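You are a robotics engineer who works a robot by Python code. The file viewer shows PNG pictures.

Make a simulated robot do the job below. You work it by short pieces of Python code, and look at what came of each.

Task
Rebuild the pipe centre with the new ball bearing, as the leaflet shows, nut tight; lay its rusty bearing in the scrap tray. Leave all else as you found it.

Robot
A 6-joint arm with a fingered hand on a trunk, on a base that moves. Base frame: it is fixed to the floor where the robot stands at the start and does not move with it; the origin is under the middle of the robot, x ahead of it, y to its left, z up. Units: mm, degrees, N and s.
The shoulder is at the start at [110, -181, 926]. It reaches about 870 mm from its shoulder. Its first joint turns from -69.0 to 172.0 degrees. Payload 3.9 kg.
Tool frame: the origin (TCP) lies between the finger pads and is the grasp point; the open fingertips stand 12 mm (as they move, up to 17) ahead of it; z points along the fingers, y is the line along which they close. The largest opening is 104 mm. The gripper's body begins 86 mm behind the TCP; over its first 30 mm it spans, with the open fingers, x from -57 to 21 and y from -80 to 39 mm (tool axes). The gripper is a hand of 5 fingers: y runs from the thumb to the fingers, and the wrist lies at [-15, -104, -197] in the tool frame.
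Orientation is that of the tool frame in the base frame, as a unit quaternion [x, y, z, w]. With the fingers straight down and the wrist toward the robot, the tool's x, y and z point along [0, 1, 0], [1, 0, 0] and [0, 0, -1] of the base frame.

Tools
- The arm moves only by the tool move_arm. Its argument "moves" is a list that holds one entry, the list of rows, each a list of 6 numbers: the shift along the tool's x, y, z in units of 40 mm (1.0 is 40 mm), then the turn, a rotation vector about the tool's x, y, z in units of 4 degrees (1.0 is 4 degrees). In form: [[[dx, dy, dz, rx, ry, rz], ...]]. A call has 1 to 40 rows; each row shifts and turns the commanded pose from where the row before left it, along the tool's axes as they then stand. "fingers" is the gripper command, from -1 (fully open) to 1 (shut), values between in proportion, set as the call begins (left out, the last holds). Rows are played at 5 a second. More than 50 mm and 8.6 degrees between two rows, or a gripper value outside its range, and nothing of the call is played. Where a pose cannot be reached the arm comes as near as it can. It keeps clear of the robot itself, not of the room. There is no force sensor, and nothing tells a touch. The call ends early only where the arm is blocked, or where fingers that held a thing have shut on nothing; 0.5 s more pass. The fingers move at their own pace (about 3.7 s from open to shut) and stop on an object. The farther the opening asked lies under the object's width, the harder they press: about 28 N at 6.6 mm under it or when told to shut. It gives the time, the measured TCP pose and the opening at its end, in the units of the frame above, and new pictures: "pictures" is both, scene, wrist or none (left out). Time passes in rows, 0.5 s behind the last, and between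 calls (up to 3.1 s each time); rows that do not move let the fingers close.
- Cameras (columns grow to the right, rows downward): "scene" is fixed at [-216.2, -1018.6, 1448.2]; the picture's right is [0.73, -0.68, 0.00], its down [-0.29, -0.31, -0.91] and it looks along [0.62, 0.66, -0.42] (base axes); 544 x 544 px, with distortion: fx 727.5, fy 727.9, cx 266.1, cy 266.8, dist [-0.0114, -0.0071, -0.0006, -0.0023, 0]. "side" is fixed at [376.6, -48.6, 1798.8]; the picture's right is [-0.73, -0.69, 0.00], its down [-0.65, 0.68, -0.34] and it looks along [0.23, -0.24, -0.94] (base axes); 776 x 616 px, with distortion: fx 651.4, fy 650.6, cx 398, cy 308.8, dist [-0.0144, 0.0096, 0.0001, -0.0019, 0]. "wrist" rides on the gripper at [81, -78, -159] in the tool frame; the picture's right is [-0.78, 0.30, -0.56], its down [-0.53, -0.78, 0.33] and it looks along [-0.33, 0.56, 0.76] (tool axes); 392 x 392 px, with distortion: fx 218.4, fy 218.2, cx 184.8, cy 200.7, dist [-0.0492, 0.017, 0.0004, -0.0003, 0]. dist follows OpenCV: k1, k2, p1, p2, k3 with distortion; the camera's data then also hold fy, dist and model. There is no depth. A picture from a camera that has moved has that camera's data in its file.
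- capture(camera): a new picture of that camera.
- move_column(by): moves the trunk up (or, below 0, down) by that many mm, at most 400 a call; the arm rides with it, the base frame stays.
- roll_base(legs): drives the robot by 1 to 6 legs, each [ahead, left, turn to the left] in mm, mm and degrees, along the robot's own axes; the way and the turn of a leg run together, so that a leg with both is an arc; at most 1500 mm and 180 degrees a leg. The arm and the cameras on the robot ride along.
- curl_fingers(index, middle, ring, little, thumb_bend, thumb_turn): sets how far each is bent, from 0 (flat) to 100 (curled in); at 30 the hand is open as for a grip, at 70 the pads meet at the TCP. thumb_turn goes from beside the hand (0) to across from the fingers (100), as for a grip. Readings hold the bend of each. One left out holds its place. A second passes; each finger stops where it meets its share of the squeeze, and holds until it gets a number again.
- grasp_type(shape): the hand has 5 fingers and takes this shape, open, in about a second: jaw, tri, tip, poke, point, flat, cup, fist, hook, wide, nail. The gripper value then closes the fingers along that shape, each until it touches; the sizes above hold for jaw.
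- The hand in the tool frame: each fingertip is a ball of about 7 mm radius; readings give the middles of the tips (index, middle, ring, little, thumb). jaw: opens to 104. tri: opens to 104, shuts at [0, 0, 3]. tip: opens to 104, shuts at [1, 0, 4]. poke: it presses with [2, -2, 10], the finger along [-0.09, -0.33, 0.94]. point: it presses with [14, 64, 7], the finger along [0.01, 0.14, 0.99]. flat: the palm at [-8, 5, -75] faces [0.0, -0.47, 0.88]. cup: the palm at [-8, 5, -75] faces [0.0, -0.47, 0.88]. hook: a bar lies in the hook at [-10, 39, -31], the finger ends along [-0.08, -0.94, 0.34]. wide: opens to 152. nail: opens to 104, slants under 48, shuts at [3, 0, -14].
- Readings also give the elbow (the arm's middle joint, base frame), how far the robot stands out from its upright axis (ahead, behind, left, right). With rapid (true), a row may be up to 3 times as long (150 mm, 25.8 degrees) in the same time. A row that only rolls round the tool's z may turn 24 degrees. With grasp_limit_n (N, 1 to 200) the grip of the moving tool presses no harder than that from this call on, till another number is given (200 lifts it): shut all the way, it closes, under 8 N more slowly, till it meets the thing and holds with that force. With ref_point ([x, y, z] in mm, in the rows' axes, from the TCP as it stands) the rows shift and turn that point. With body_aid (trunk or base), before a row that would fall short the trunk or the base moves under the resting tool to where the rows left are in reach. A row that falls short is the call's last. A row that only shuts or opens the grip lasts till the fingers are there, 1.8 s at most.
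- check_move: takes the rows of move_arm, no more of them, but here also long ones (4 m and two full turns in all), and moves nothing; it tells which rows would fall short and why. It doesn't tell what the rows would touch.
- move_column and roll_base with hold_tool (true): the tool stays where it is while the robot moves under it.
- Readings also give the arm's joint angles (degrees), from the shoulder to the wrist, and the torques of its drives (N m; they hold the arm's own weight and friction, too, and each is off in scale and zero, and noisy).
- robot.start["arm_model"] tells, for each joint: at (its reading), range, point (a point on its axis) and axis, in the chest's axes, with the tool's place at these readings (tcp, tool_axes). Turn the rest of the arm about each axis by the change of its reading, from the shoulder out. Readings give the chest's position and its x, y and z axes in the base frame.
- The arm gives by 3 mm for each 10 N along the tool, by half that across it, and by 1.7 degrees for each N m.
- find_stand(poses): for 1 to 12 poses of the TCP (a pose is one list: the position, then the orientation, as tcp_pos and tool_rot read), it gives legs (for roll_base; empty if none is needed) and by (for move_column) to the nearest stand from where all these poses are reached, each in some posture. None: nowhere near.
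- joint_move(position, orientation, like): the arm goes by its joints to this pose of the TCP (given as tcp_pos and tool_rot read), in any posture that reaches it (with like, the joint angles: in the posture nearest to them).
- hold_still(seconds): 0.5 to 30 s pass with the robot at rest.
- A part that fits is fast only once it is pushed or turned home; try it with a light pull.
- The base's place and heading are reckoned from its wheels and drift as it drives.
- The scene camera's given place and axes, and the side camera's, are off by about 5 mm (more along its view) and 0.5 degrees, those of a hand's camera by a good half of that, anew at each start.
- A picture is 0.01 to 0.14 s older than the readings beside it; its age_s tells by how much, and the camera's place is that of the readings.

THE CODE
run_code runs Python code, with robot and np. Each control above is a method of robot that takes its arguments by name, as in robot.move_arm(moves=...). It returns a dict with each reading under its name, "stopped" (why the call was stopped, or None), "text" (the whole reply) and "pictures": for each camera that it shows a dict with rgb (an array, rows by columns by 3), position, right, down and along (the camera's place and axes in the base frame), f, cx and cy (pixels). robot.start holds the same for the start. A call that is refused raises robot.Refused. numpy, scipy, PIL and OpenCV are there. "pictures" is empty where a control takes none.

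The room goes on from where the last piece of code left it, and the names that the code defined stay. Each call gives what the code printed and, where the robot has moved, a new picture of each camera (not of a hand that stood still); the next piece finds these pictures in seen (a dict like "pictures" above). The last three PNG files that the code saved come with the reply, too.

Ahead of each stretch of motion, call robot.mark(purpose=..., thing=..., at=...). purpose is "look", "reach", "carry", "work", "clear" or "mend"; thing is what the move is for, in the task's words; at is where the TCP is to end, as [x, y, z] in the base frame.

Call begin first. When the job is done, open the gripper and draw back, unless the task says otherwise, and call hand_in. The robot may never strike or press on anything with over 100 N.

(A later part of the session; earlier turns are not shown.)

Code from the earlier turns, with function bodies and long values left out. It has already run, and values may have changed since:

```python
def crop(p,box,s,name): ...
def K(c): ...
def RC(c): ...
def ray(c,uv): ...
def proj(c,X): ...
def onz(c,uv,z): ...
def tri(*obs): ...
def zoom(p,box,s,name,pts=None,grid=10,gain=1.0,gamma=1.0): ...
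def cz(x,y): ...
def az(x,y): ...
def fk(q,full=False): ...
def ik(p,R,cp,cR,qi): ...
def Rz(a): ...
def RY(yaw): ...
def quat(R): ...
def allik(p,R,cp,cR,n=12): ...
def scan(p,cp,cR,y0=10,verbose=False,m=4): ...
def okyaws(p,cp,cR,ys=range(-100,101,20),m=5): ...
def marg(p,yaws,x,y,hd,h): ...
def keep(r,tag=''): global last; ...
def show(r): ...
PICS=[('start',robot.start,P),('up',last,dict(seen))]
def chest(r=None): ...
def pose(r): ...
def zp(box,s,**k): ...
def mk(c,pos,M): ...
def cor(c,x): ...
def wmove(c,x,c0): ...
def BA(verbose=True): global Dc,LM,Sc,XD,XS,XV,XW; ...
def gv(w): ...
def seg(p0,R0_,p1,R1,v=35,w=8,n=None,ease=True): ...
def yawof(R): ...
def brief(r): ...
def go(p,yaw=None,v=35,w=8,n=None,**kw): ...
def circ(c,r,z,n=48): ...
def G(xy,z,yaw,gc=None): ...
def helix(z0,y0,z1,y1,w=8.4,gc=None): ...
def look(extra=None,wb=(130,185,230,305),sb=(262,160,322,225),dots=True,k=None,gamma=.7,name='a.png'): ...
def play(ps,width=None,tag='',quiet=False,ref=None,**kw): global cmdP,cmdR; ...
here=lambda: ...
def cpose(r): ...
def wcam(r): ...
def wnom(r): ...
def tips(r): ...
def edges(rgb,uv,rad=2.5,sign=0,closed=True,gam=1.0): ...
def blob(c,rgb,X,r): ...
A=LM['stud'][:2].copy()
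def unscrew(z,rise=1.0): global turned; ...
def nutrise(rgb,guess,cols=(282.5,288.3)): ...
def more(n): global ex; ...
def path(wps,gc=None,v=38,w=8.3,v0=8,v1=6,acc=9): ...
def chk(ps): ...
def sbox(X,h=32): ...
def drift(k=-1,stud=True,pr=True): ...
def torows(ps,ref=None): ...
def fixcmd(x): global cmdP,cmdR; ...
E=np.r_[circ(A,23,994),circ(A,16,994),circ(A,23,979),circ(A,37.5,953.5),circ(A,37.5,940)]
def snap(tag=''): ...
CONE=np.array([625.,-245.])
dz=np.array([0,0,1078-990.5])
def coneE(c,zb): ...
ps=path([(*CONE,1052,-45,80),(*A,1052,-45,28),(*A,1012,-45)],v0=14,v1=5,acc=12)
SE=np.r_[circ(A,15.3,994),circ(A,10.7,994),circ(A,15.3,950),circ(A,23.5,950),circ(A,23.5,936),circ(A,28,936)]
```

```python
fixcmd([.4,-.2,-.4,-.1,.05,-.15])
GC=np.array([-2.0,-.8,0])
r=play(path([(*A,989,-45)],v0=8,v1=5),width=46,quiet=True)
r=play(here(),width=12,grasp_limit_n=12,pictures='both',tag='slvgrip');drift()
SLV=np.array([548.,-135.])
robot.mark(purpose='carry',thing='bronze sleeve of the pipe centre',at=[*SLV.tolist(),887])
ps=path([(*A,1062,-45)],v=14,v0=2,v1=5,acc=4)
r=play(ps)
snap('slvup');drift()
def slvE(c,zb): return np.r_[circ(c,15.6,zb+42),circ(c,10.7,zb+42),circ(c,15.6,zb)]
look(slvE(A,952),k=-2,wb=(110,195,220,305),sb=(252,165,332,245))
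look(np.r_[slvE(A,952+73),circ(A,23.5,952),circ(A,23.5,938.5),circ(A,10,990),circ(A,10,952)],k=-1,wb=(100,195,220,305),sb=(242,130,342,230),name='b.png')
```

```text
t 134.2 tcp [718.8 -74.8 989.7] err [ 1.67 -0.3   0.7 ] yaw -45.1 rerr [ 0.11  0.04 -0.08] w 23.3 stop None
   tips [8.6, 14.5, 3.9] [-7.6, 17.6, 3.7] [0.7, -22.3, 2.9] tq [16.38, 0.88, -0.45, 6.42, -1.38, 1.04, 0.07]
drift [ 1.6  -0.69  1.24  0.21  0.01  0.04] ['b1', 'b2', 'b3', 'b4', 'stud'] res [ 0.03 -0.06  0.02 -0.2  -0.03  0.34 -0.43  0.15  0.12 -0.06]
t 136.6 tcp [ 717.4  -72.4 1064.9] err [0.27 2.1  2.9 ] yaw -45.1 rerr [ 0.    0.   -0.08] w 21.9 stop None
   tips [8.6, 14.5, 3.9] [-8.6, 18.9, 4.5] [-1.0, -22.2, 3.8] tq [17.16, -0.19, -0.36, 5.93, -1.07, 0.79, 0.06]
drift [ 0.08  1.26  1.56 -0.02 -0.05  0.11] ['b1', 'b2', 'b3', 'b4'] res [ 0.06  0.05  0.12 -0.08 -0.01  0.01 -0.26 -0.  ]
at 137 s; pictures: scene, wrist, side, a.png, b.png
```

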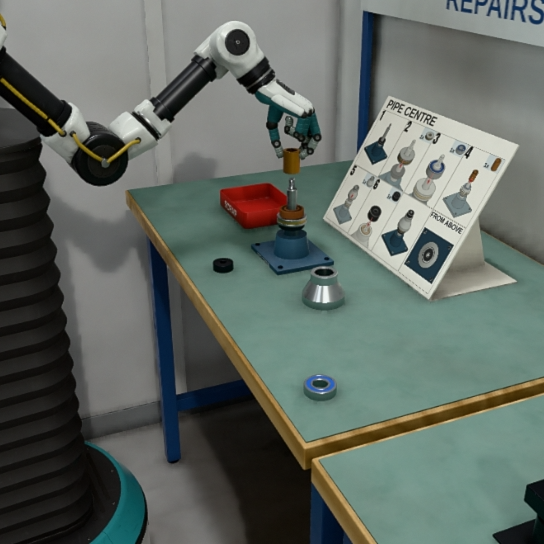

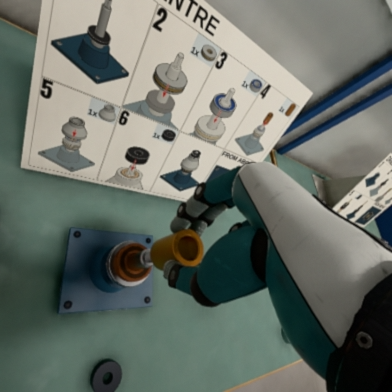

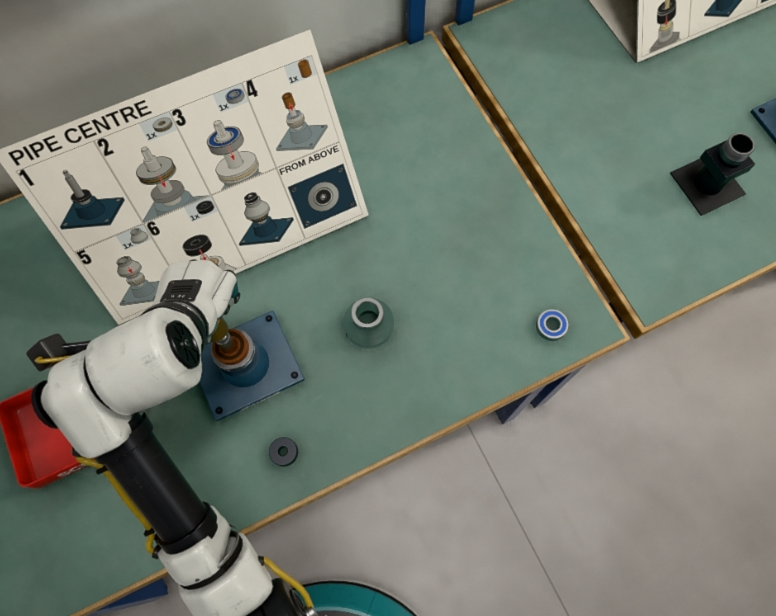

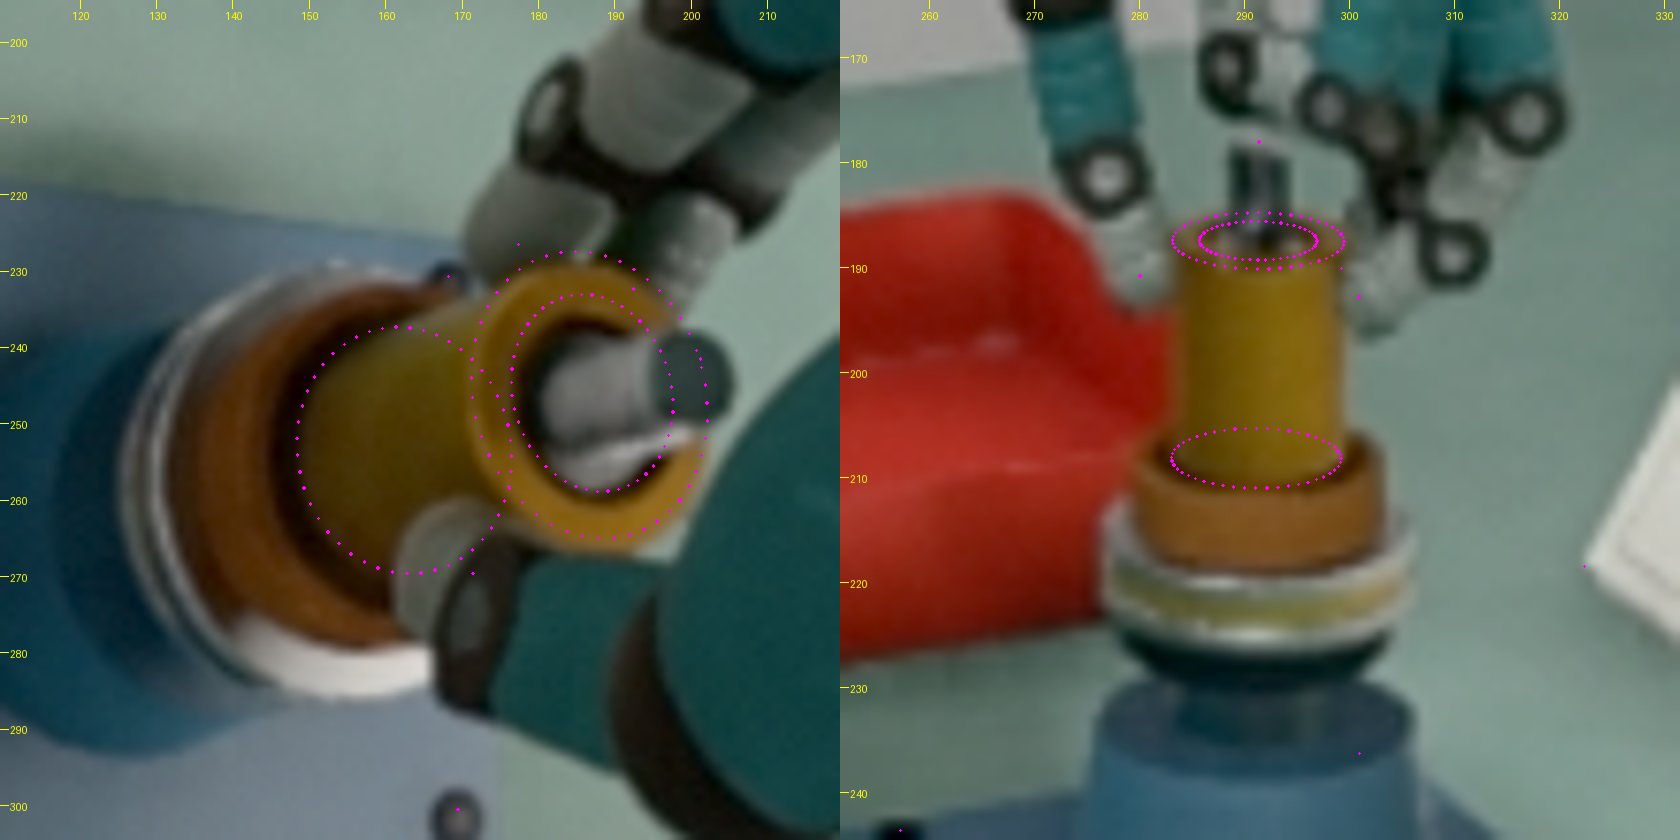

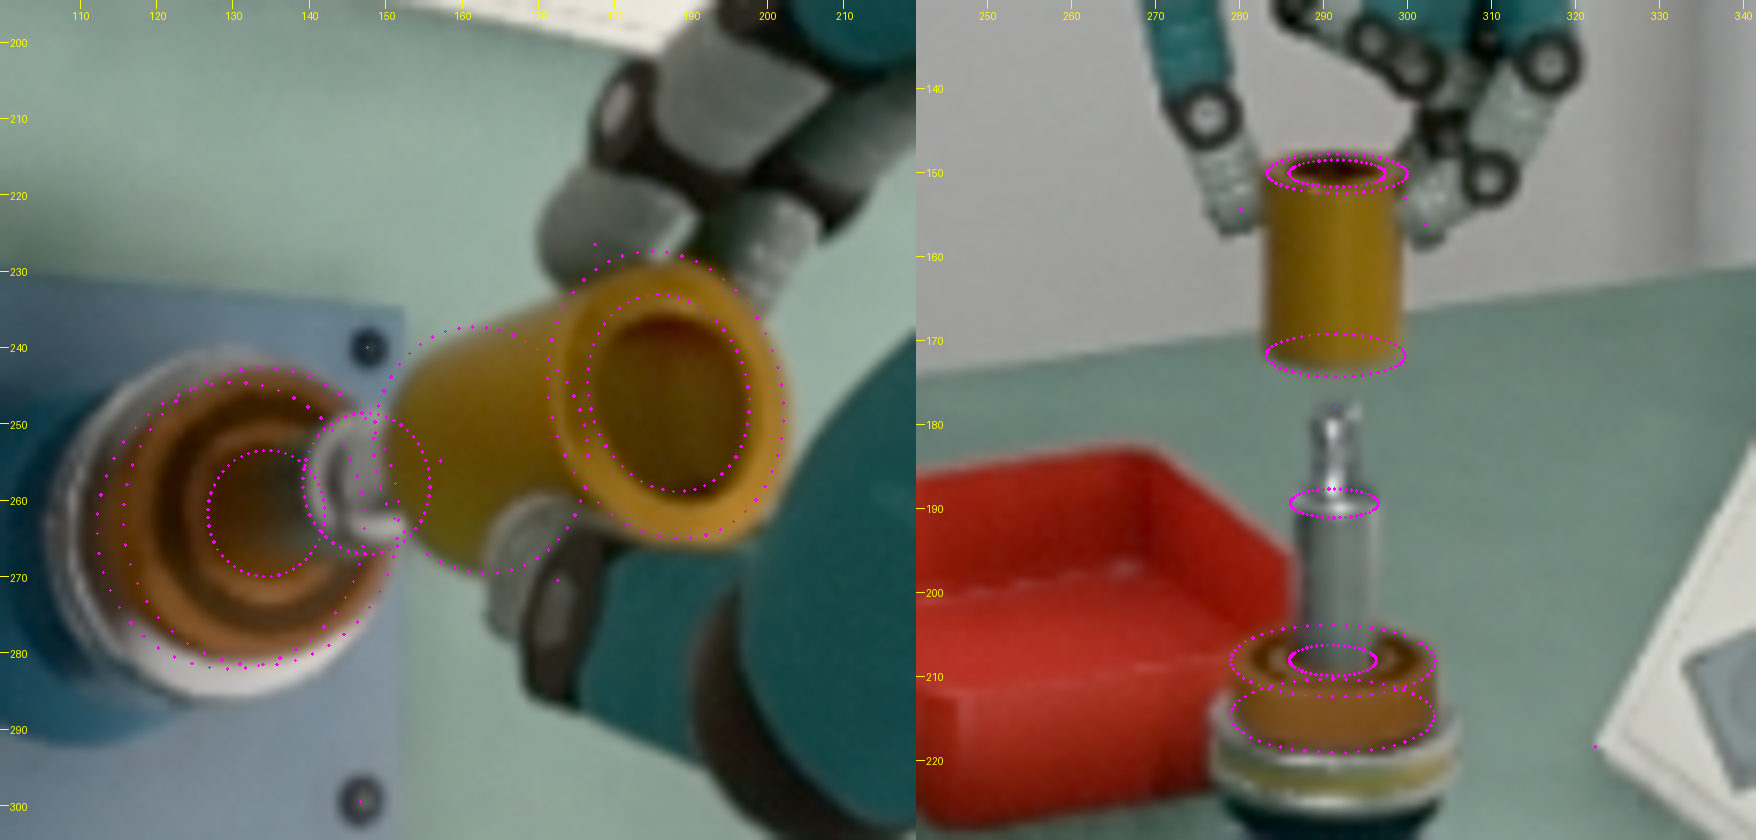

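```python
ps=path([(*(A+(SLV-A)*.45),1066,-45,40),(*SLV,1010,-45,70),(*SLV,886.3,-45)],v=34,v0=8,v1=2.5,acc=8);assert chk(ps)
r=play(ps)
snap('slvdown')
look(slvE(SLV,850.3),k=-1,wb=(110,195,220,305),sb=sbox([*SLV,880],36))
```

```text
rows 16 min [  -3.   -2.    0.   95.  -19. -100.   22.] max [ 33.  22.   0. 119.   2. -71.  36.] err 0.0
t 140.8 tcp [ 549.4 -133.6  886.9] err [-0.58  0.55  0.6 ] yaw -45.1 rerr [ 0.04 -0.11 -0.08] w 23.0 stop None
   tips [8.6, 14.5, 3.9] [-8.6, 18.9, 4.5] [-0.1, -20.5, 3.1] tq [8.51, 4.9, -0.46, 6.95, -1.35, 0.69, 0.07]
at 141 s; pictures: scene, wrist, side, a.png
```

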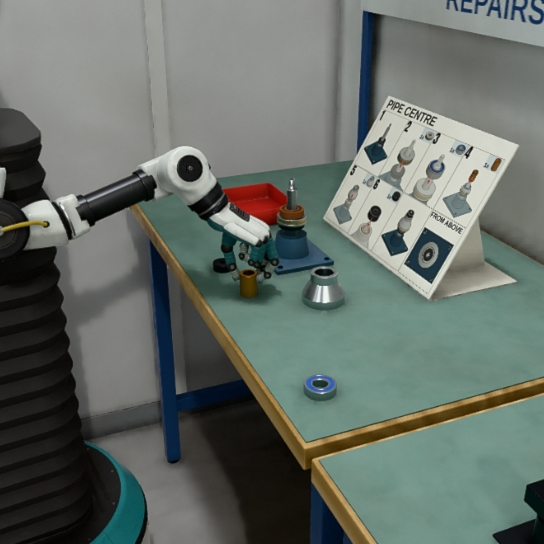

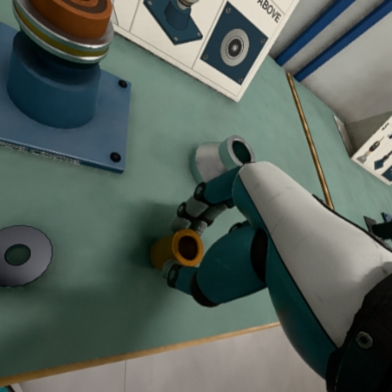

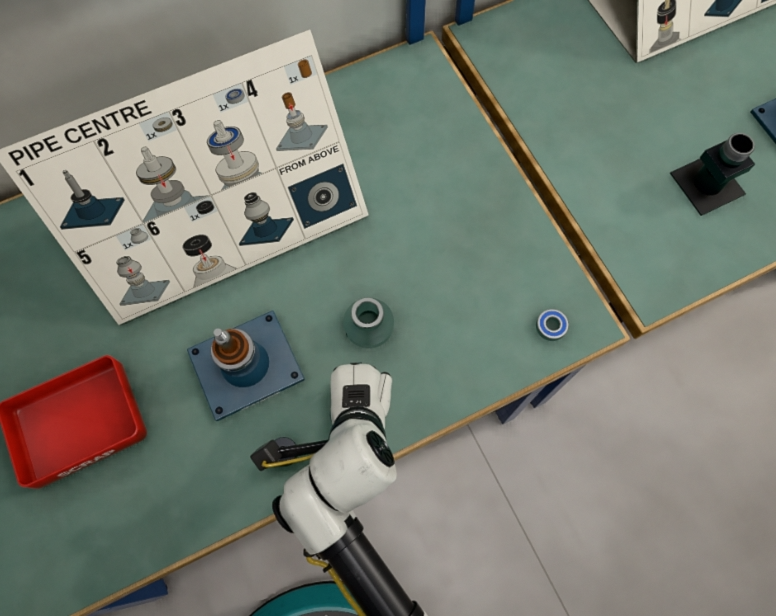

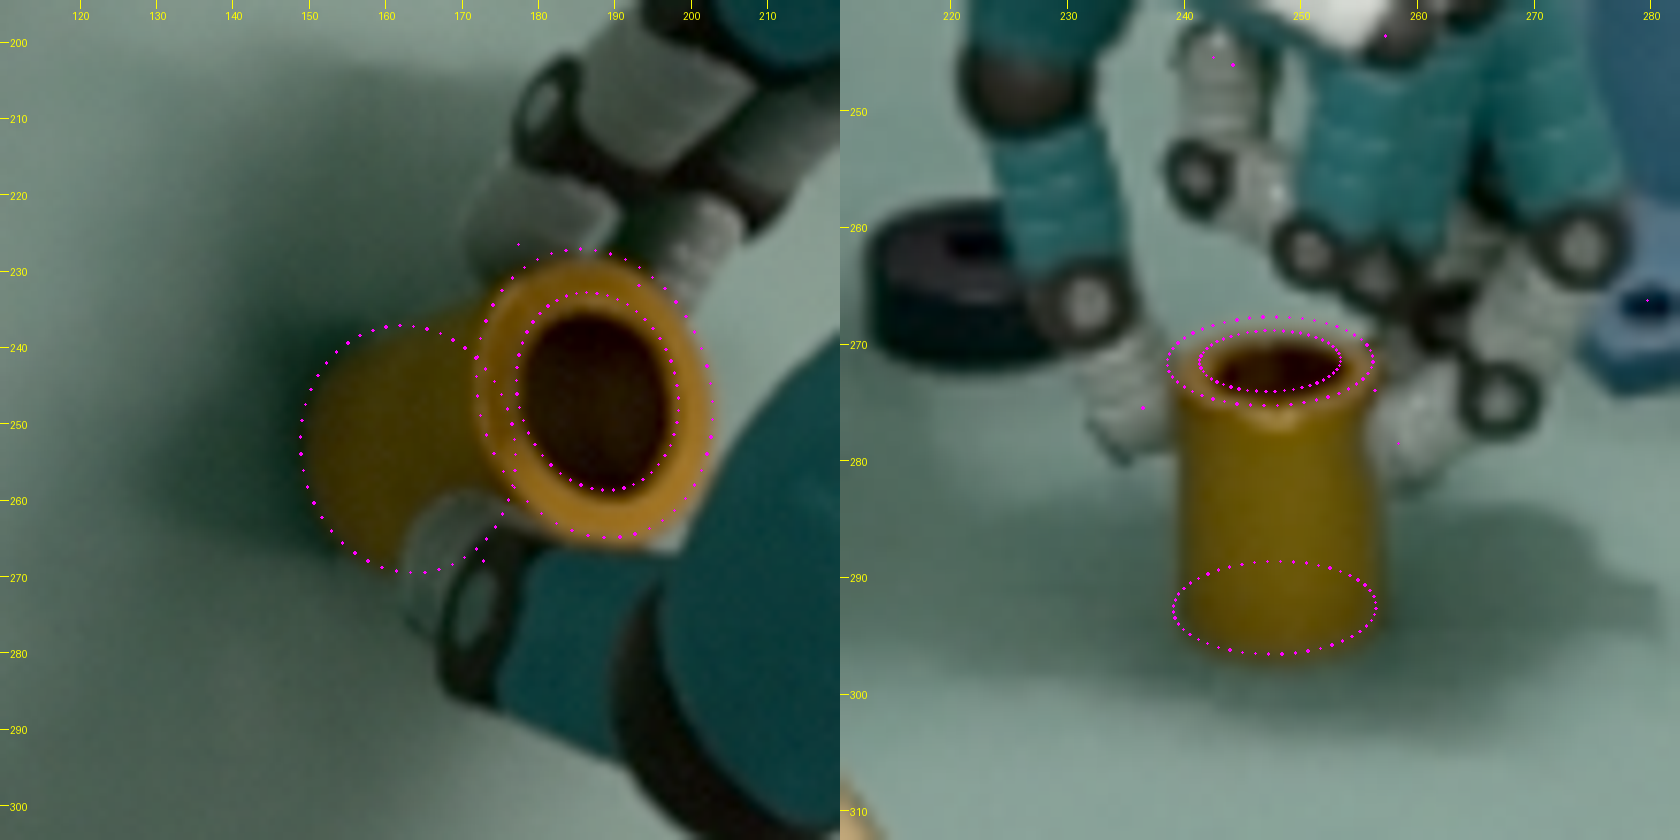

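```python
robot.mark(purpose='clear',thing='bronze sleeve of the pipe centre',at=[*SLV.tolist(),930])
r=play(here(),width=52,pictures='both',tag='slvrel')
robot.mark(purpose='reach',thing='rusty bearing',at=[*A.tolist(),952])
GC=np.array([-1.8,-.8,0])
ps=path([(*SLV,1052,-45,80),(*A,1052,-45,24),(*A,974,-45)],v0=12,v1=5,acc=12);assert chk(ps)
r=play(ps,width=62)
snap('oldhover');x,c=drift()
def brgE(c,zb): return np.r_[circ(c,23.5,zb+14),circ(c,10.5,zb+14),circ(c,23.5,zb)]
look(brgE(A,938.3),k=-1,wb=(120,185,240,305),sb=(252,155,332,235))
look(slvE(SLV,850.3),k=-2,wb=(110,195,220,305),sb=sbox([*SLV,880],36),name='b.png')
```

```text
t 142.3 tcp [ 548.6 -133.8  886.9] err [-1.38  0.35  0.6 ] yaw -45.1 rerr [ 0.04 -0.11 -0.08] w 52.1 stop None
   tips [8.8, 33.0, 4.2] [-9.6, 33.3, 4.0] [-0.7, -33.3, 3.9] tq [7.56, 4.85, -0.51, 6.22, -1.19, 0.62, 0.06]
rows 14 min [  -2.   -3.    0.   86.  -20. -101.   23.] max [ 32.  24.   0. 121.   4. -74.  36.] err 0.0
t 146.2 tcp [717.2 -76.1 974. ] err [ 0.21 -1.46  0.  ] yaw -45.1 rerr [ 0.    0.   -0.08] w 61.5 stop None
   tips [9.1, 37.8, 3.6] [-8.8, 38.2, 4.1] [0.9, -38.4, 2.6] tq [14.68, -0.64, -0.46, 6.36, -1.15, 0.57, 0.05]
drift [ 0.79 -2.1   0.56  0.02  0.06  0.01] ['b1', 'b3', 'b4', 'stud'] res [ 0.2   0.    0.04  0.52 -0.37 -0.05 -0.   -0.08]
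at 146 s; pictures: scene, wrist, side, a.png, b.png
```

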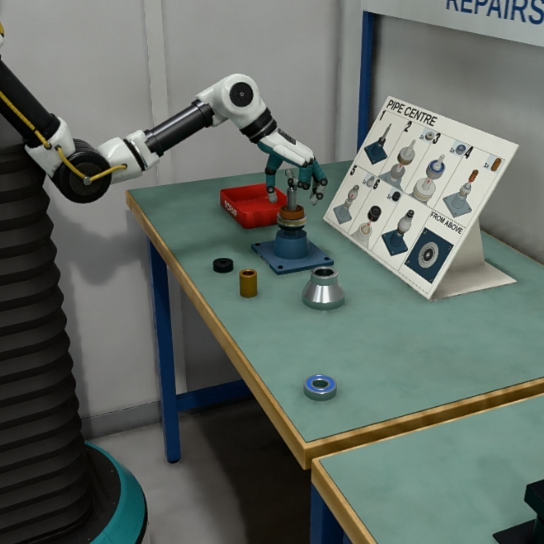

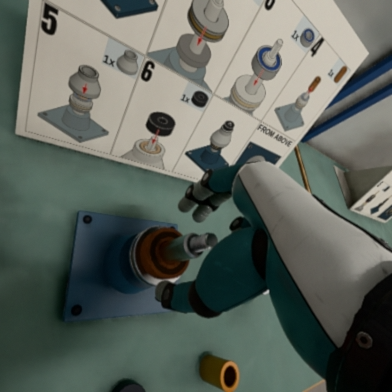

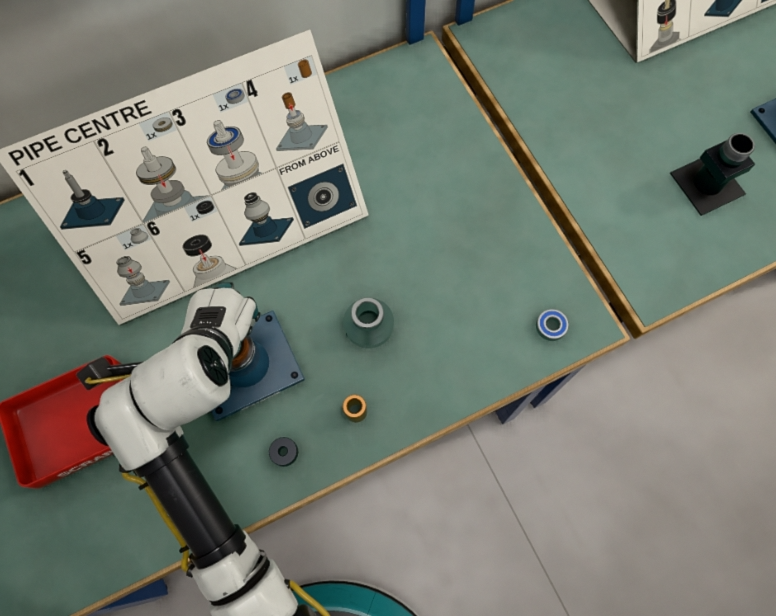

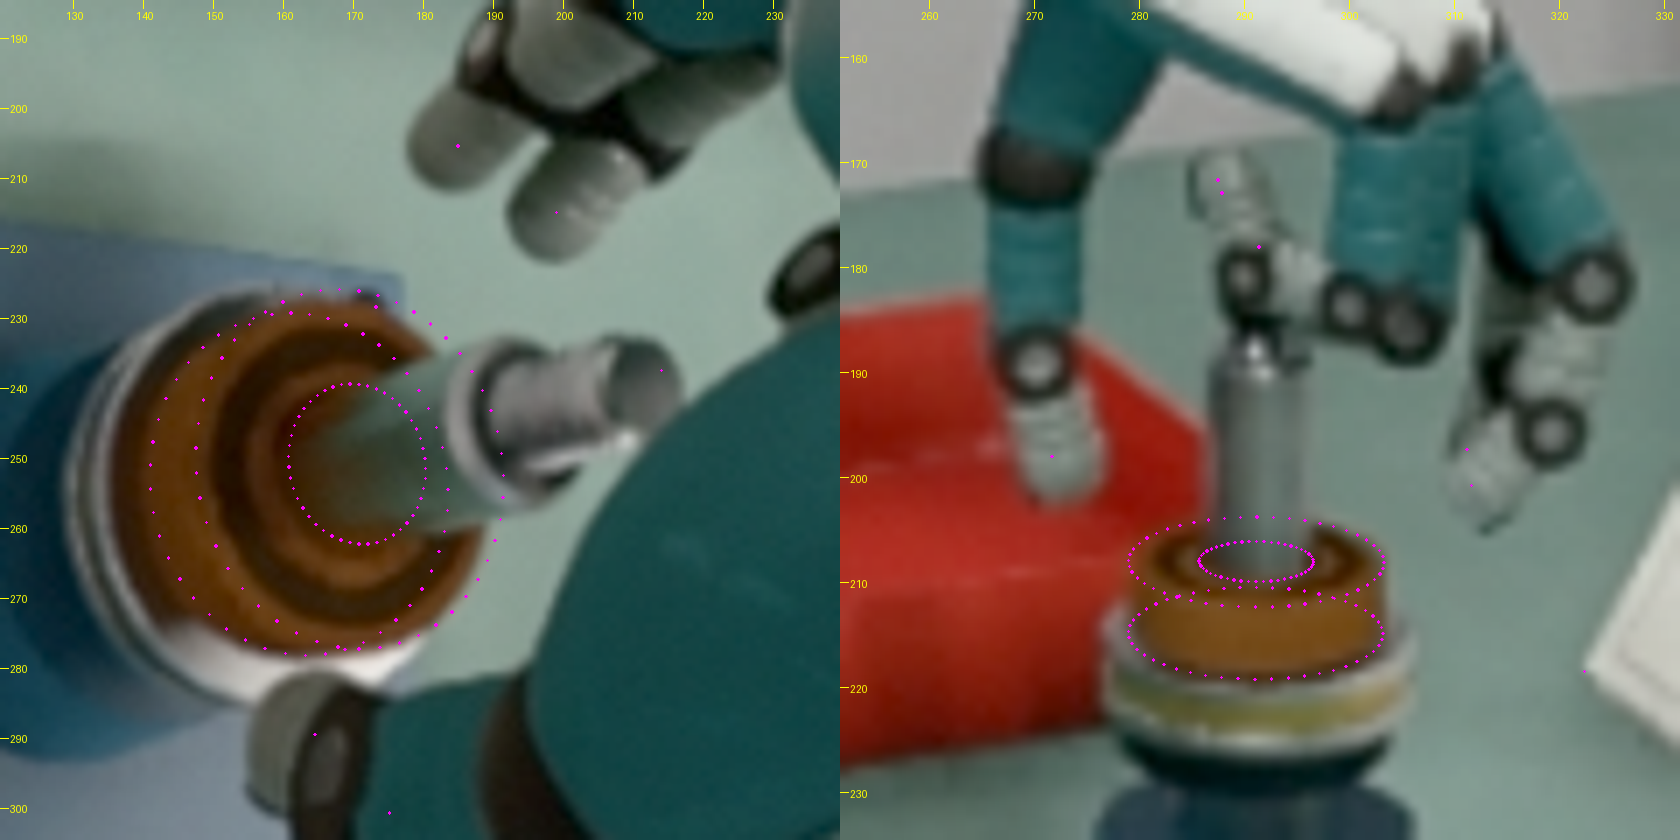

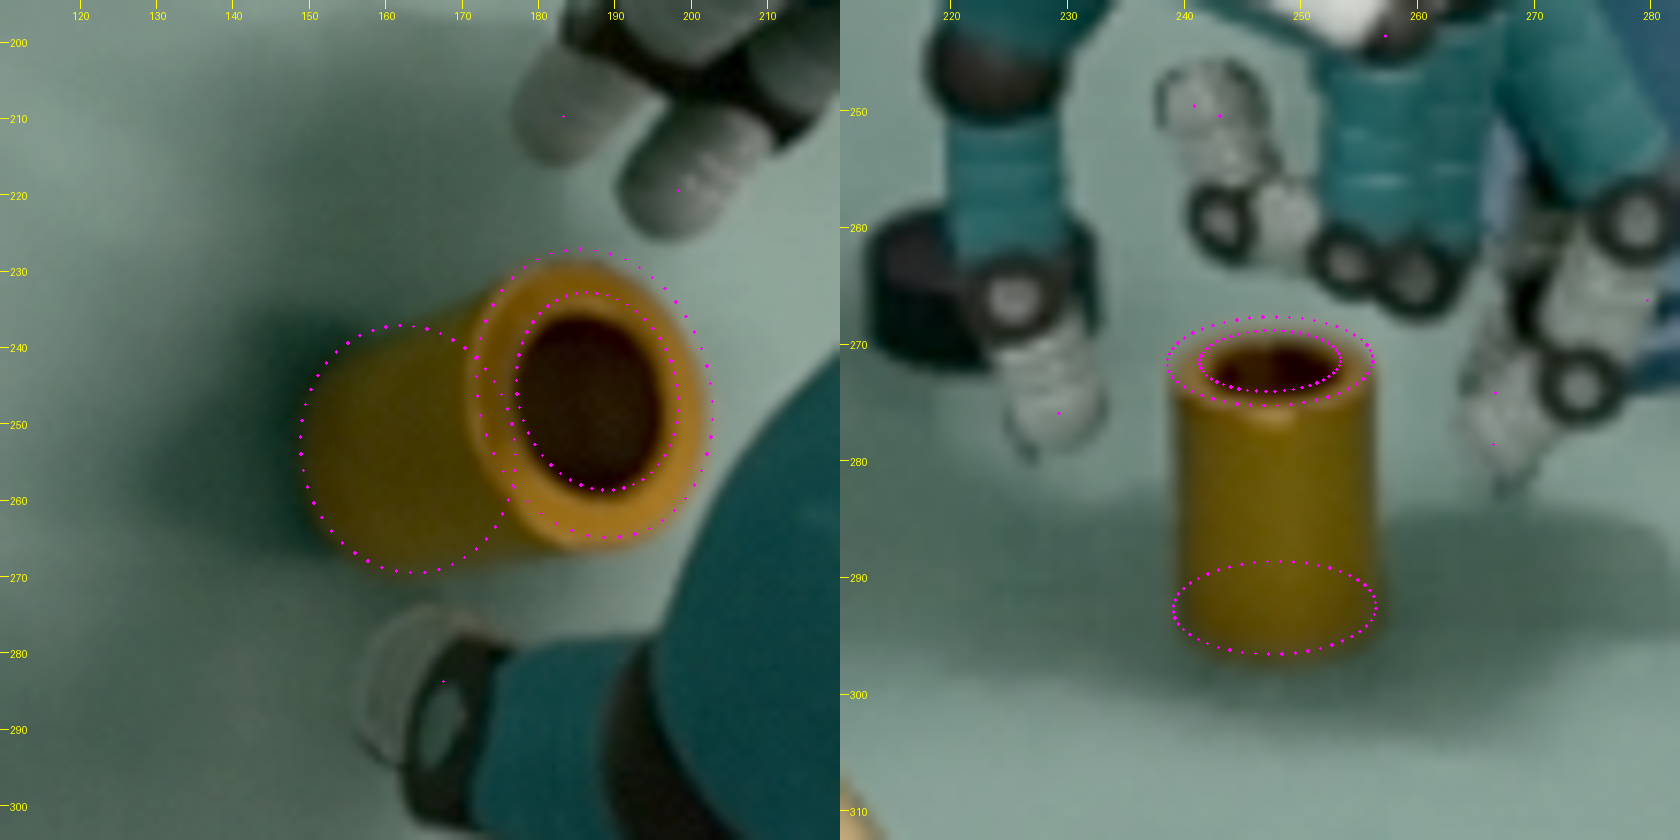

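```python
fixcmd([.6,-1.3,.5,0,0,0])
r=play(path([(*A,951.8,-45)],v0=8,v1=4),quiet=True,pictures='both',tag='oldpre');drift(stud=False)
r=play(here(),width=24,grasp_limit_n=14)
snap('oldgrip');drift(stud=False)
look(brgE(A,938.3),k=-1,wb=(120,185,240,305),sb=(252,155,332,235))
```

```text
drift [-0.08  0.36  1.47 -0.   -0.05  0.08] ['b1', 'b4'] res [ 0.17  0.04 -0.21 -0.05]
t 148.6 tcp [717.1 -73.4 953.7] err [0.11 1.24 1.9 ] yaw -45.1 rerr [ 0.    0.   -0.08] w 37.9 stop None
   tips [9.0, 23.8, 4.3] [-8.7, 25.7, 3.8] [0.4, -29.9, 3.7] tq [15.35, -0.19, -0.53, 6.36, -1.18, 0.67, 0.07]
drift [ 0.37  0.55  1.34 -0.01 -0.06  0.09] ['b1', 'b4'] res [ 0.2   0.04 -0.28 -0.06]
at 149 s; pictures: scene, wrist, side, a.png
```

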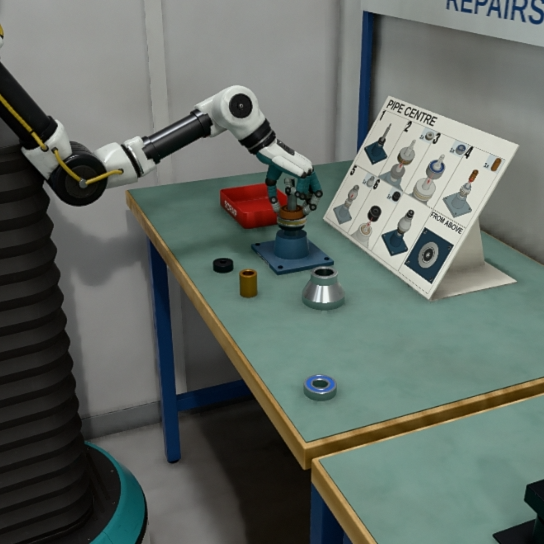

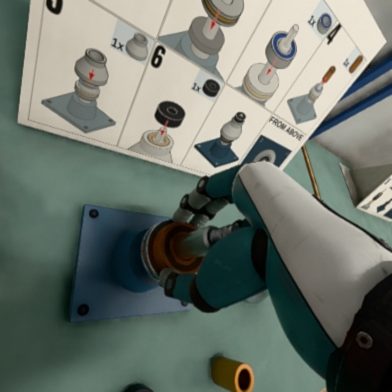

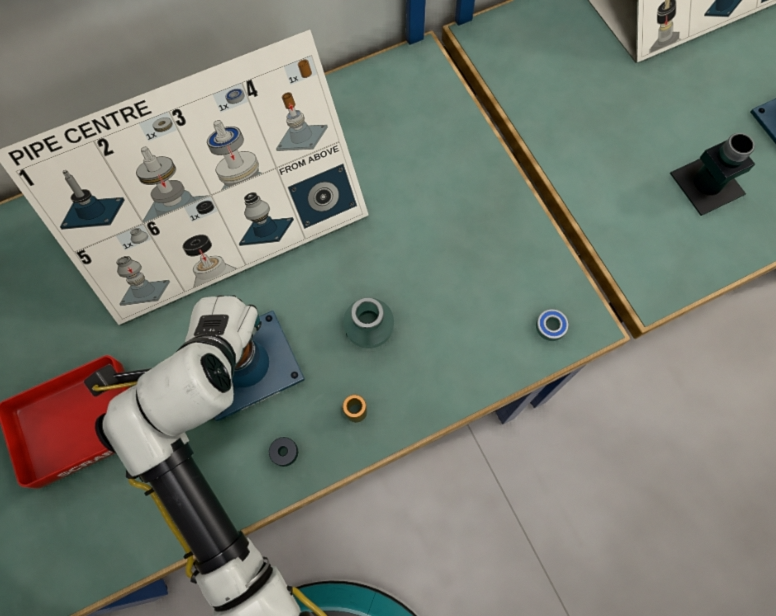

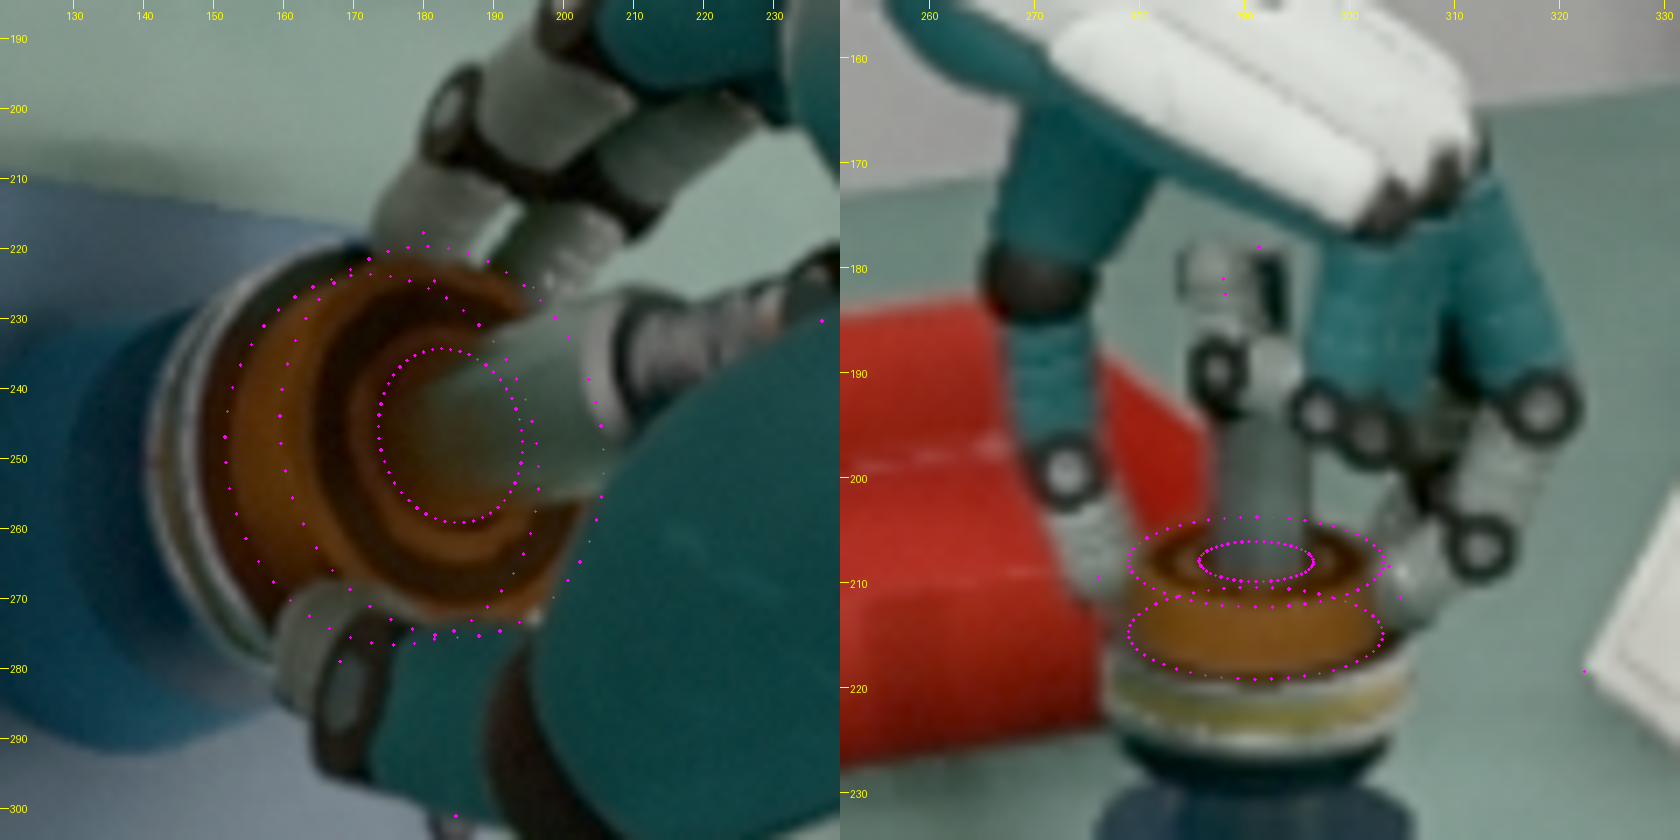

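```python
fixcmd([0,.3,1.2,0,0,0])
robot.mark(purpose='carry',thing='rusty bearing',at=[797,145,868])
r=play(path([(*A,1040,-45)],v=14,v0=2,v1=6,acc=4))
snap('oldup');drift(stud=False)
look(np.r_[brgE(A,938.3+86.8),circ(A,28,938.3)],k=-1,wb=(100,185,230,315),sb=(242,135,342,235))
for z in (885,890):
    print([onz(Dc,uv,z)[:2] for uv in [(112,353),(149,434),(23,492),(73,420)]],[onz(Sc,uv,z)[:2] for uv in [(243.5,213),(219,189.5),(268,182)]])
zoom(PICS[1][2]['side'],(0,340,160,500),6,'b.png',pts=proj(Dc,np.r_[circ([797,145],23.5,854),circ([797,145],50,888)]))
```

```text
t 151.0 tcp [ 716.8  -73.3 1040. ] err [-0.19  1.34  0.  ] yaw -45.1 rerr [ 0.04 -0.11 -0.08] w 37.5 stop None
   tips [9.4, 25.3, 3.1] [-7.9, 26.3, 3.7] [0.8, -28.0, 3.1] tq [16.29, -0.15, -0.37, 5.69, -1.05, 0.78, 0.05]
drift [-0.79  0.45  0.32  0.01 -0.1   0.07] ['b1', 'b2', 'b3', 'b4'] res [ 0.06  0.02 -0.02 -0.17  0.23  0.14 -0.34  0.01]
[array([858.01,  45.53]), array([728.39,  84.31]), array([792.71, 250.45]), array([821.4 , 144.19])] [array([745.76, 100.93]), array([805.68, 256.4 ]), array([926.31, 216.96])]
[array([855.37,  45.  ]), array([726.46,  83.56]), array([790.43, 248.79]), array([818.96, 143.12])] [array([737.21,  91.04]), array([796.6 , 245.13]), array([916.16, 206.05])]
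at 151 s; pictures: scene, wrist, side, a.png, b.png
```

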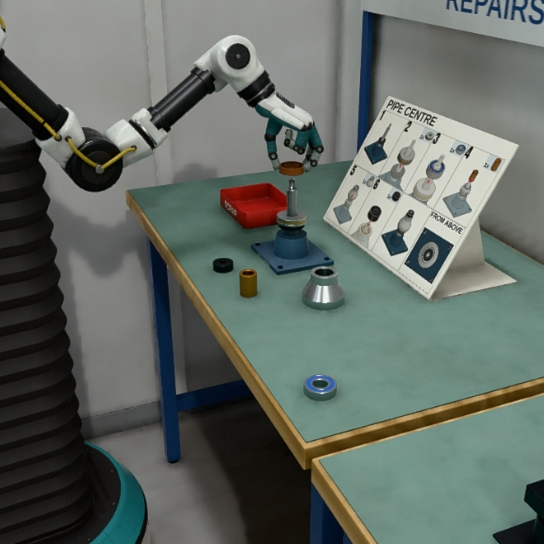

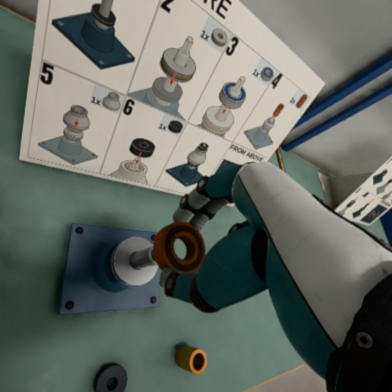

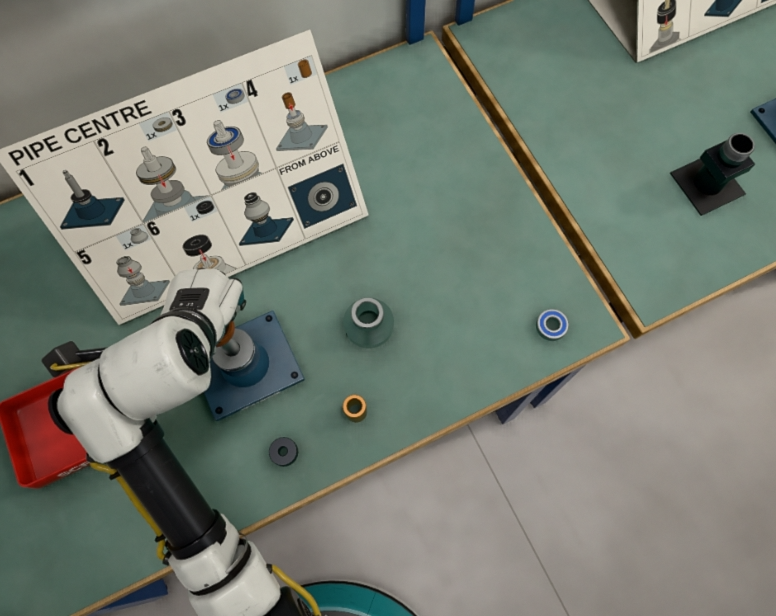

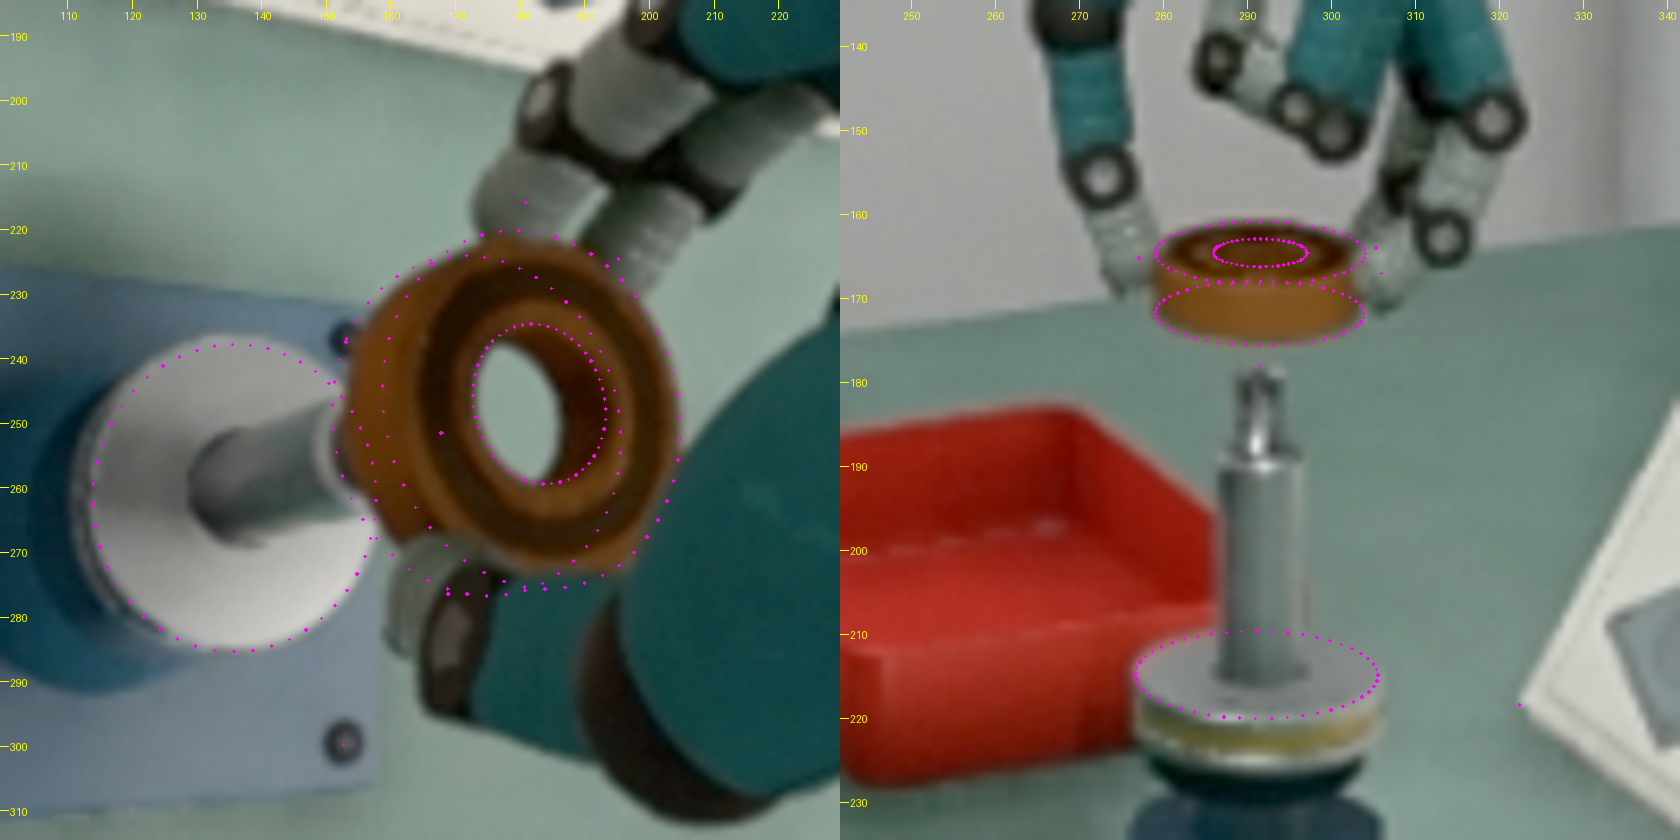

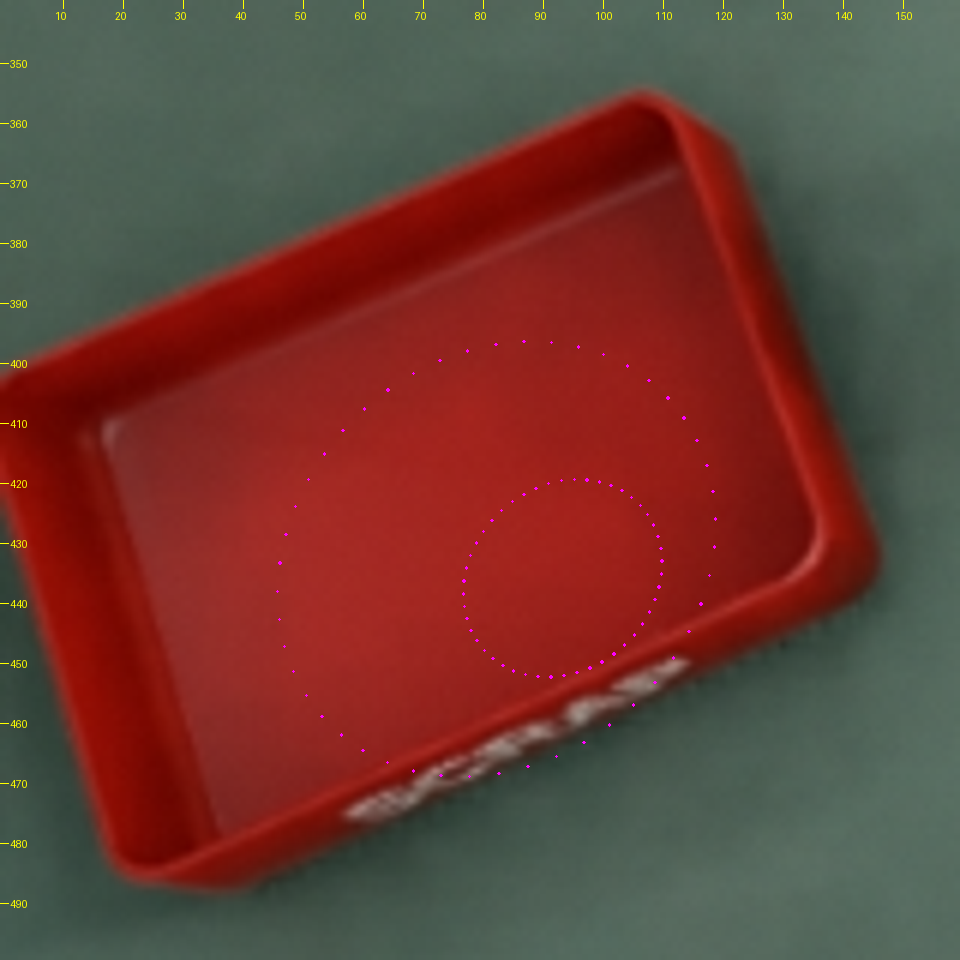

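```python
TR=np.array([812.,140.])
robot.mark(purpose='carry',thing='rusty bearing',at=[*TR.tolist(),868])
ps=path([(*(A+(TR-A)*.45),1042,20,45),(*TR,975,48,60),(*TR,868,48)],v=34,v0=8,v1=2.5,acc=8);assert chk(ps)
c=robot.check_move(moves=[torows(ps)]);print(c['text']);assert 'every row is in reach' in c['text']
r=play(ps)
snap('olddown')
look(brgE(TR,853),k=-1,wb=(60,140,300,380),sb=sbox([*TR,880],50))
```

```text
rows 19 min [ 32. -12.   0.  42. -17. -94. -62.] max [ 46.  -2.   0.  95.  25. -68.  19.] err 0.0
every row is in reach
fingertips at the last pose, as now bent (base frame): [[819.0, 169.0, 863.0], [834.0, 159.0, 863.0], [825.0, 124.0, 933.0], [834.0, 116.0, 938.0], [791.0, 123.0, 864.0]]
t 155.0 tcp [809.7 143.2 868.6] err [-1.5  1.4  0.6] yaw 48.1 rerr [0.   0.   0.06] w 37.3 stop None
   tips [8.7, 23.9, 3.7] [-9.0, 25.5, 4.1] [0.9, -28.3, 3.1] tq [18.28, -3.57, -0.56, 6.47, -0.16, 0.43, 0.05]
at 155 s; pictures: scene, wrist, side, a.png
```

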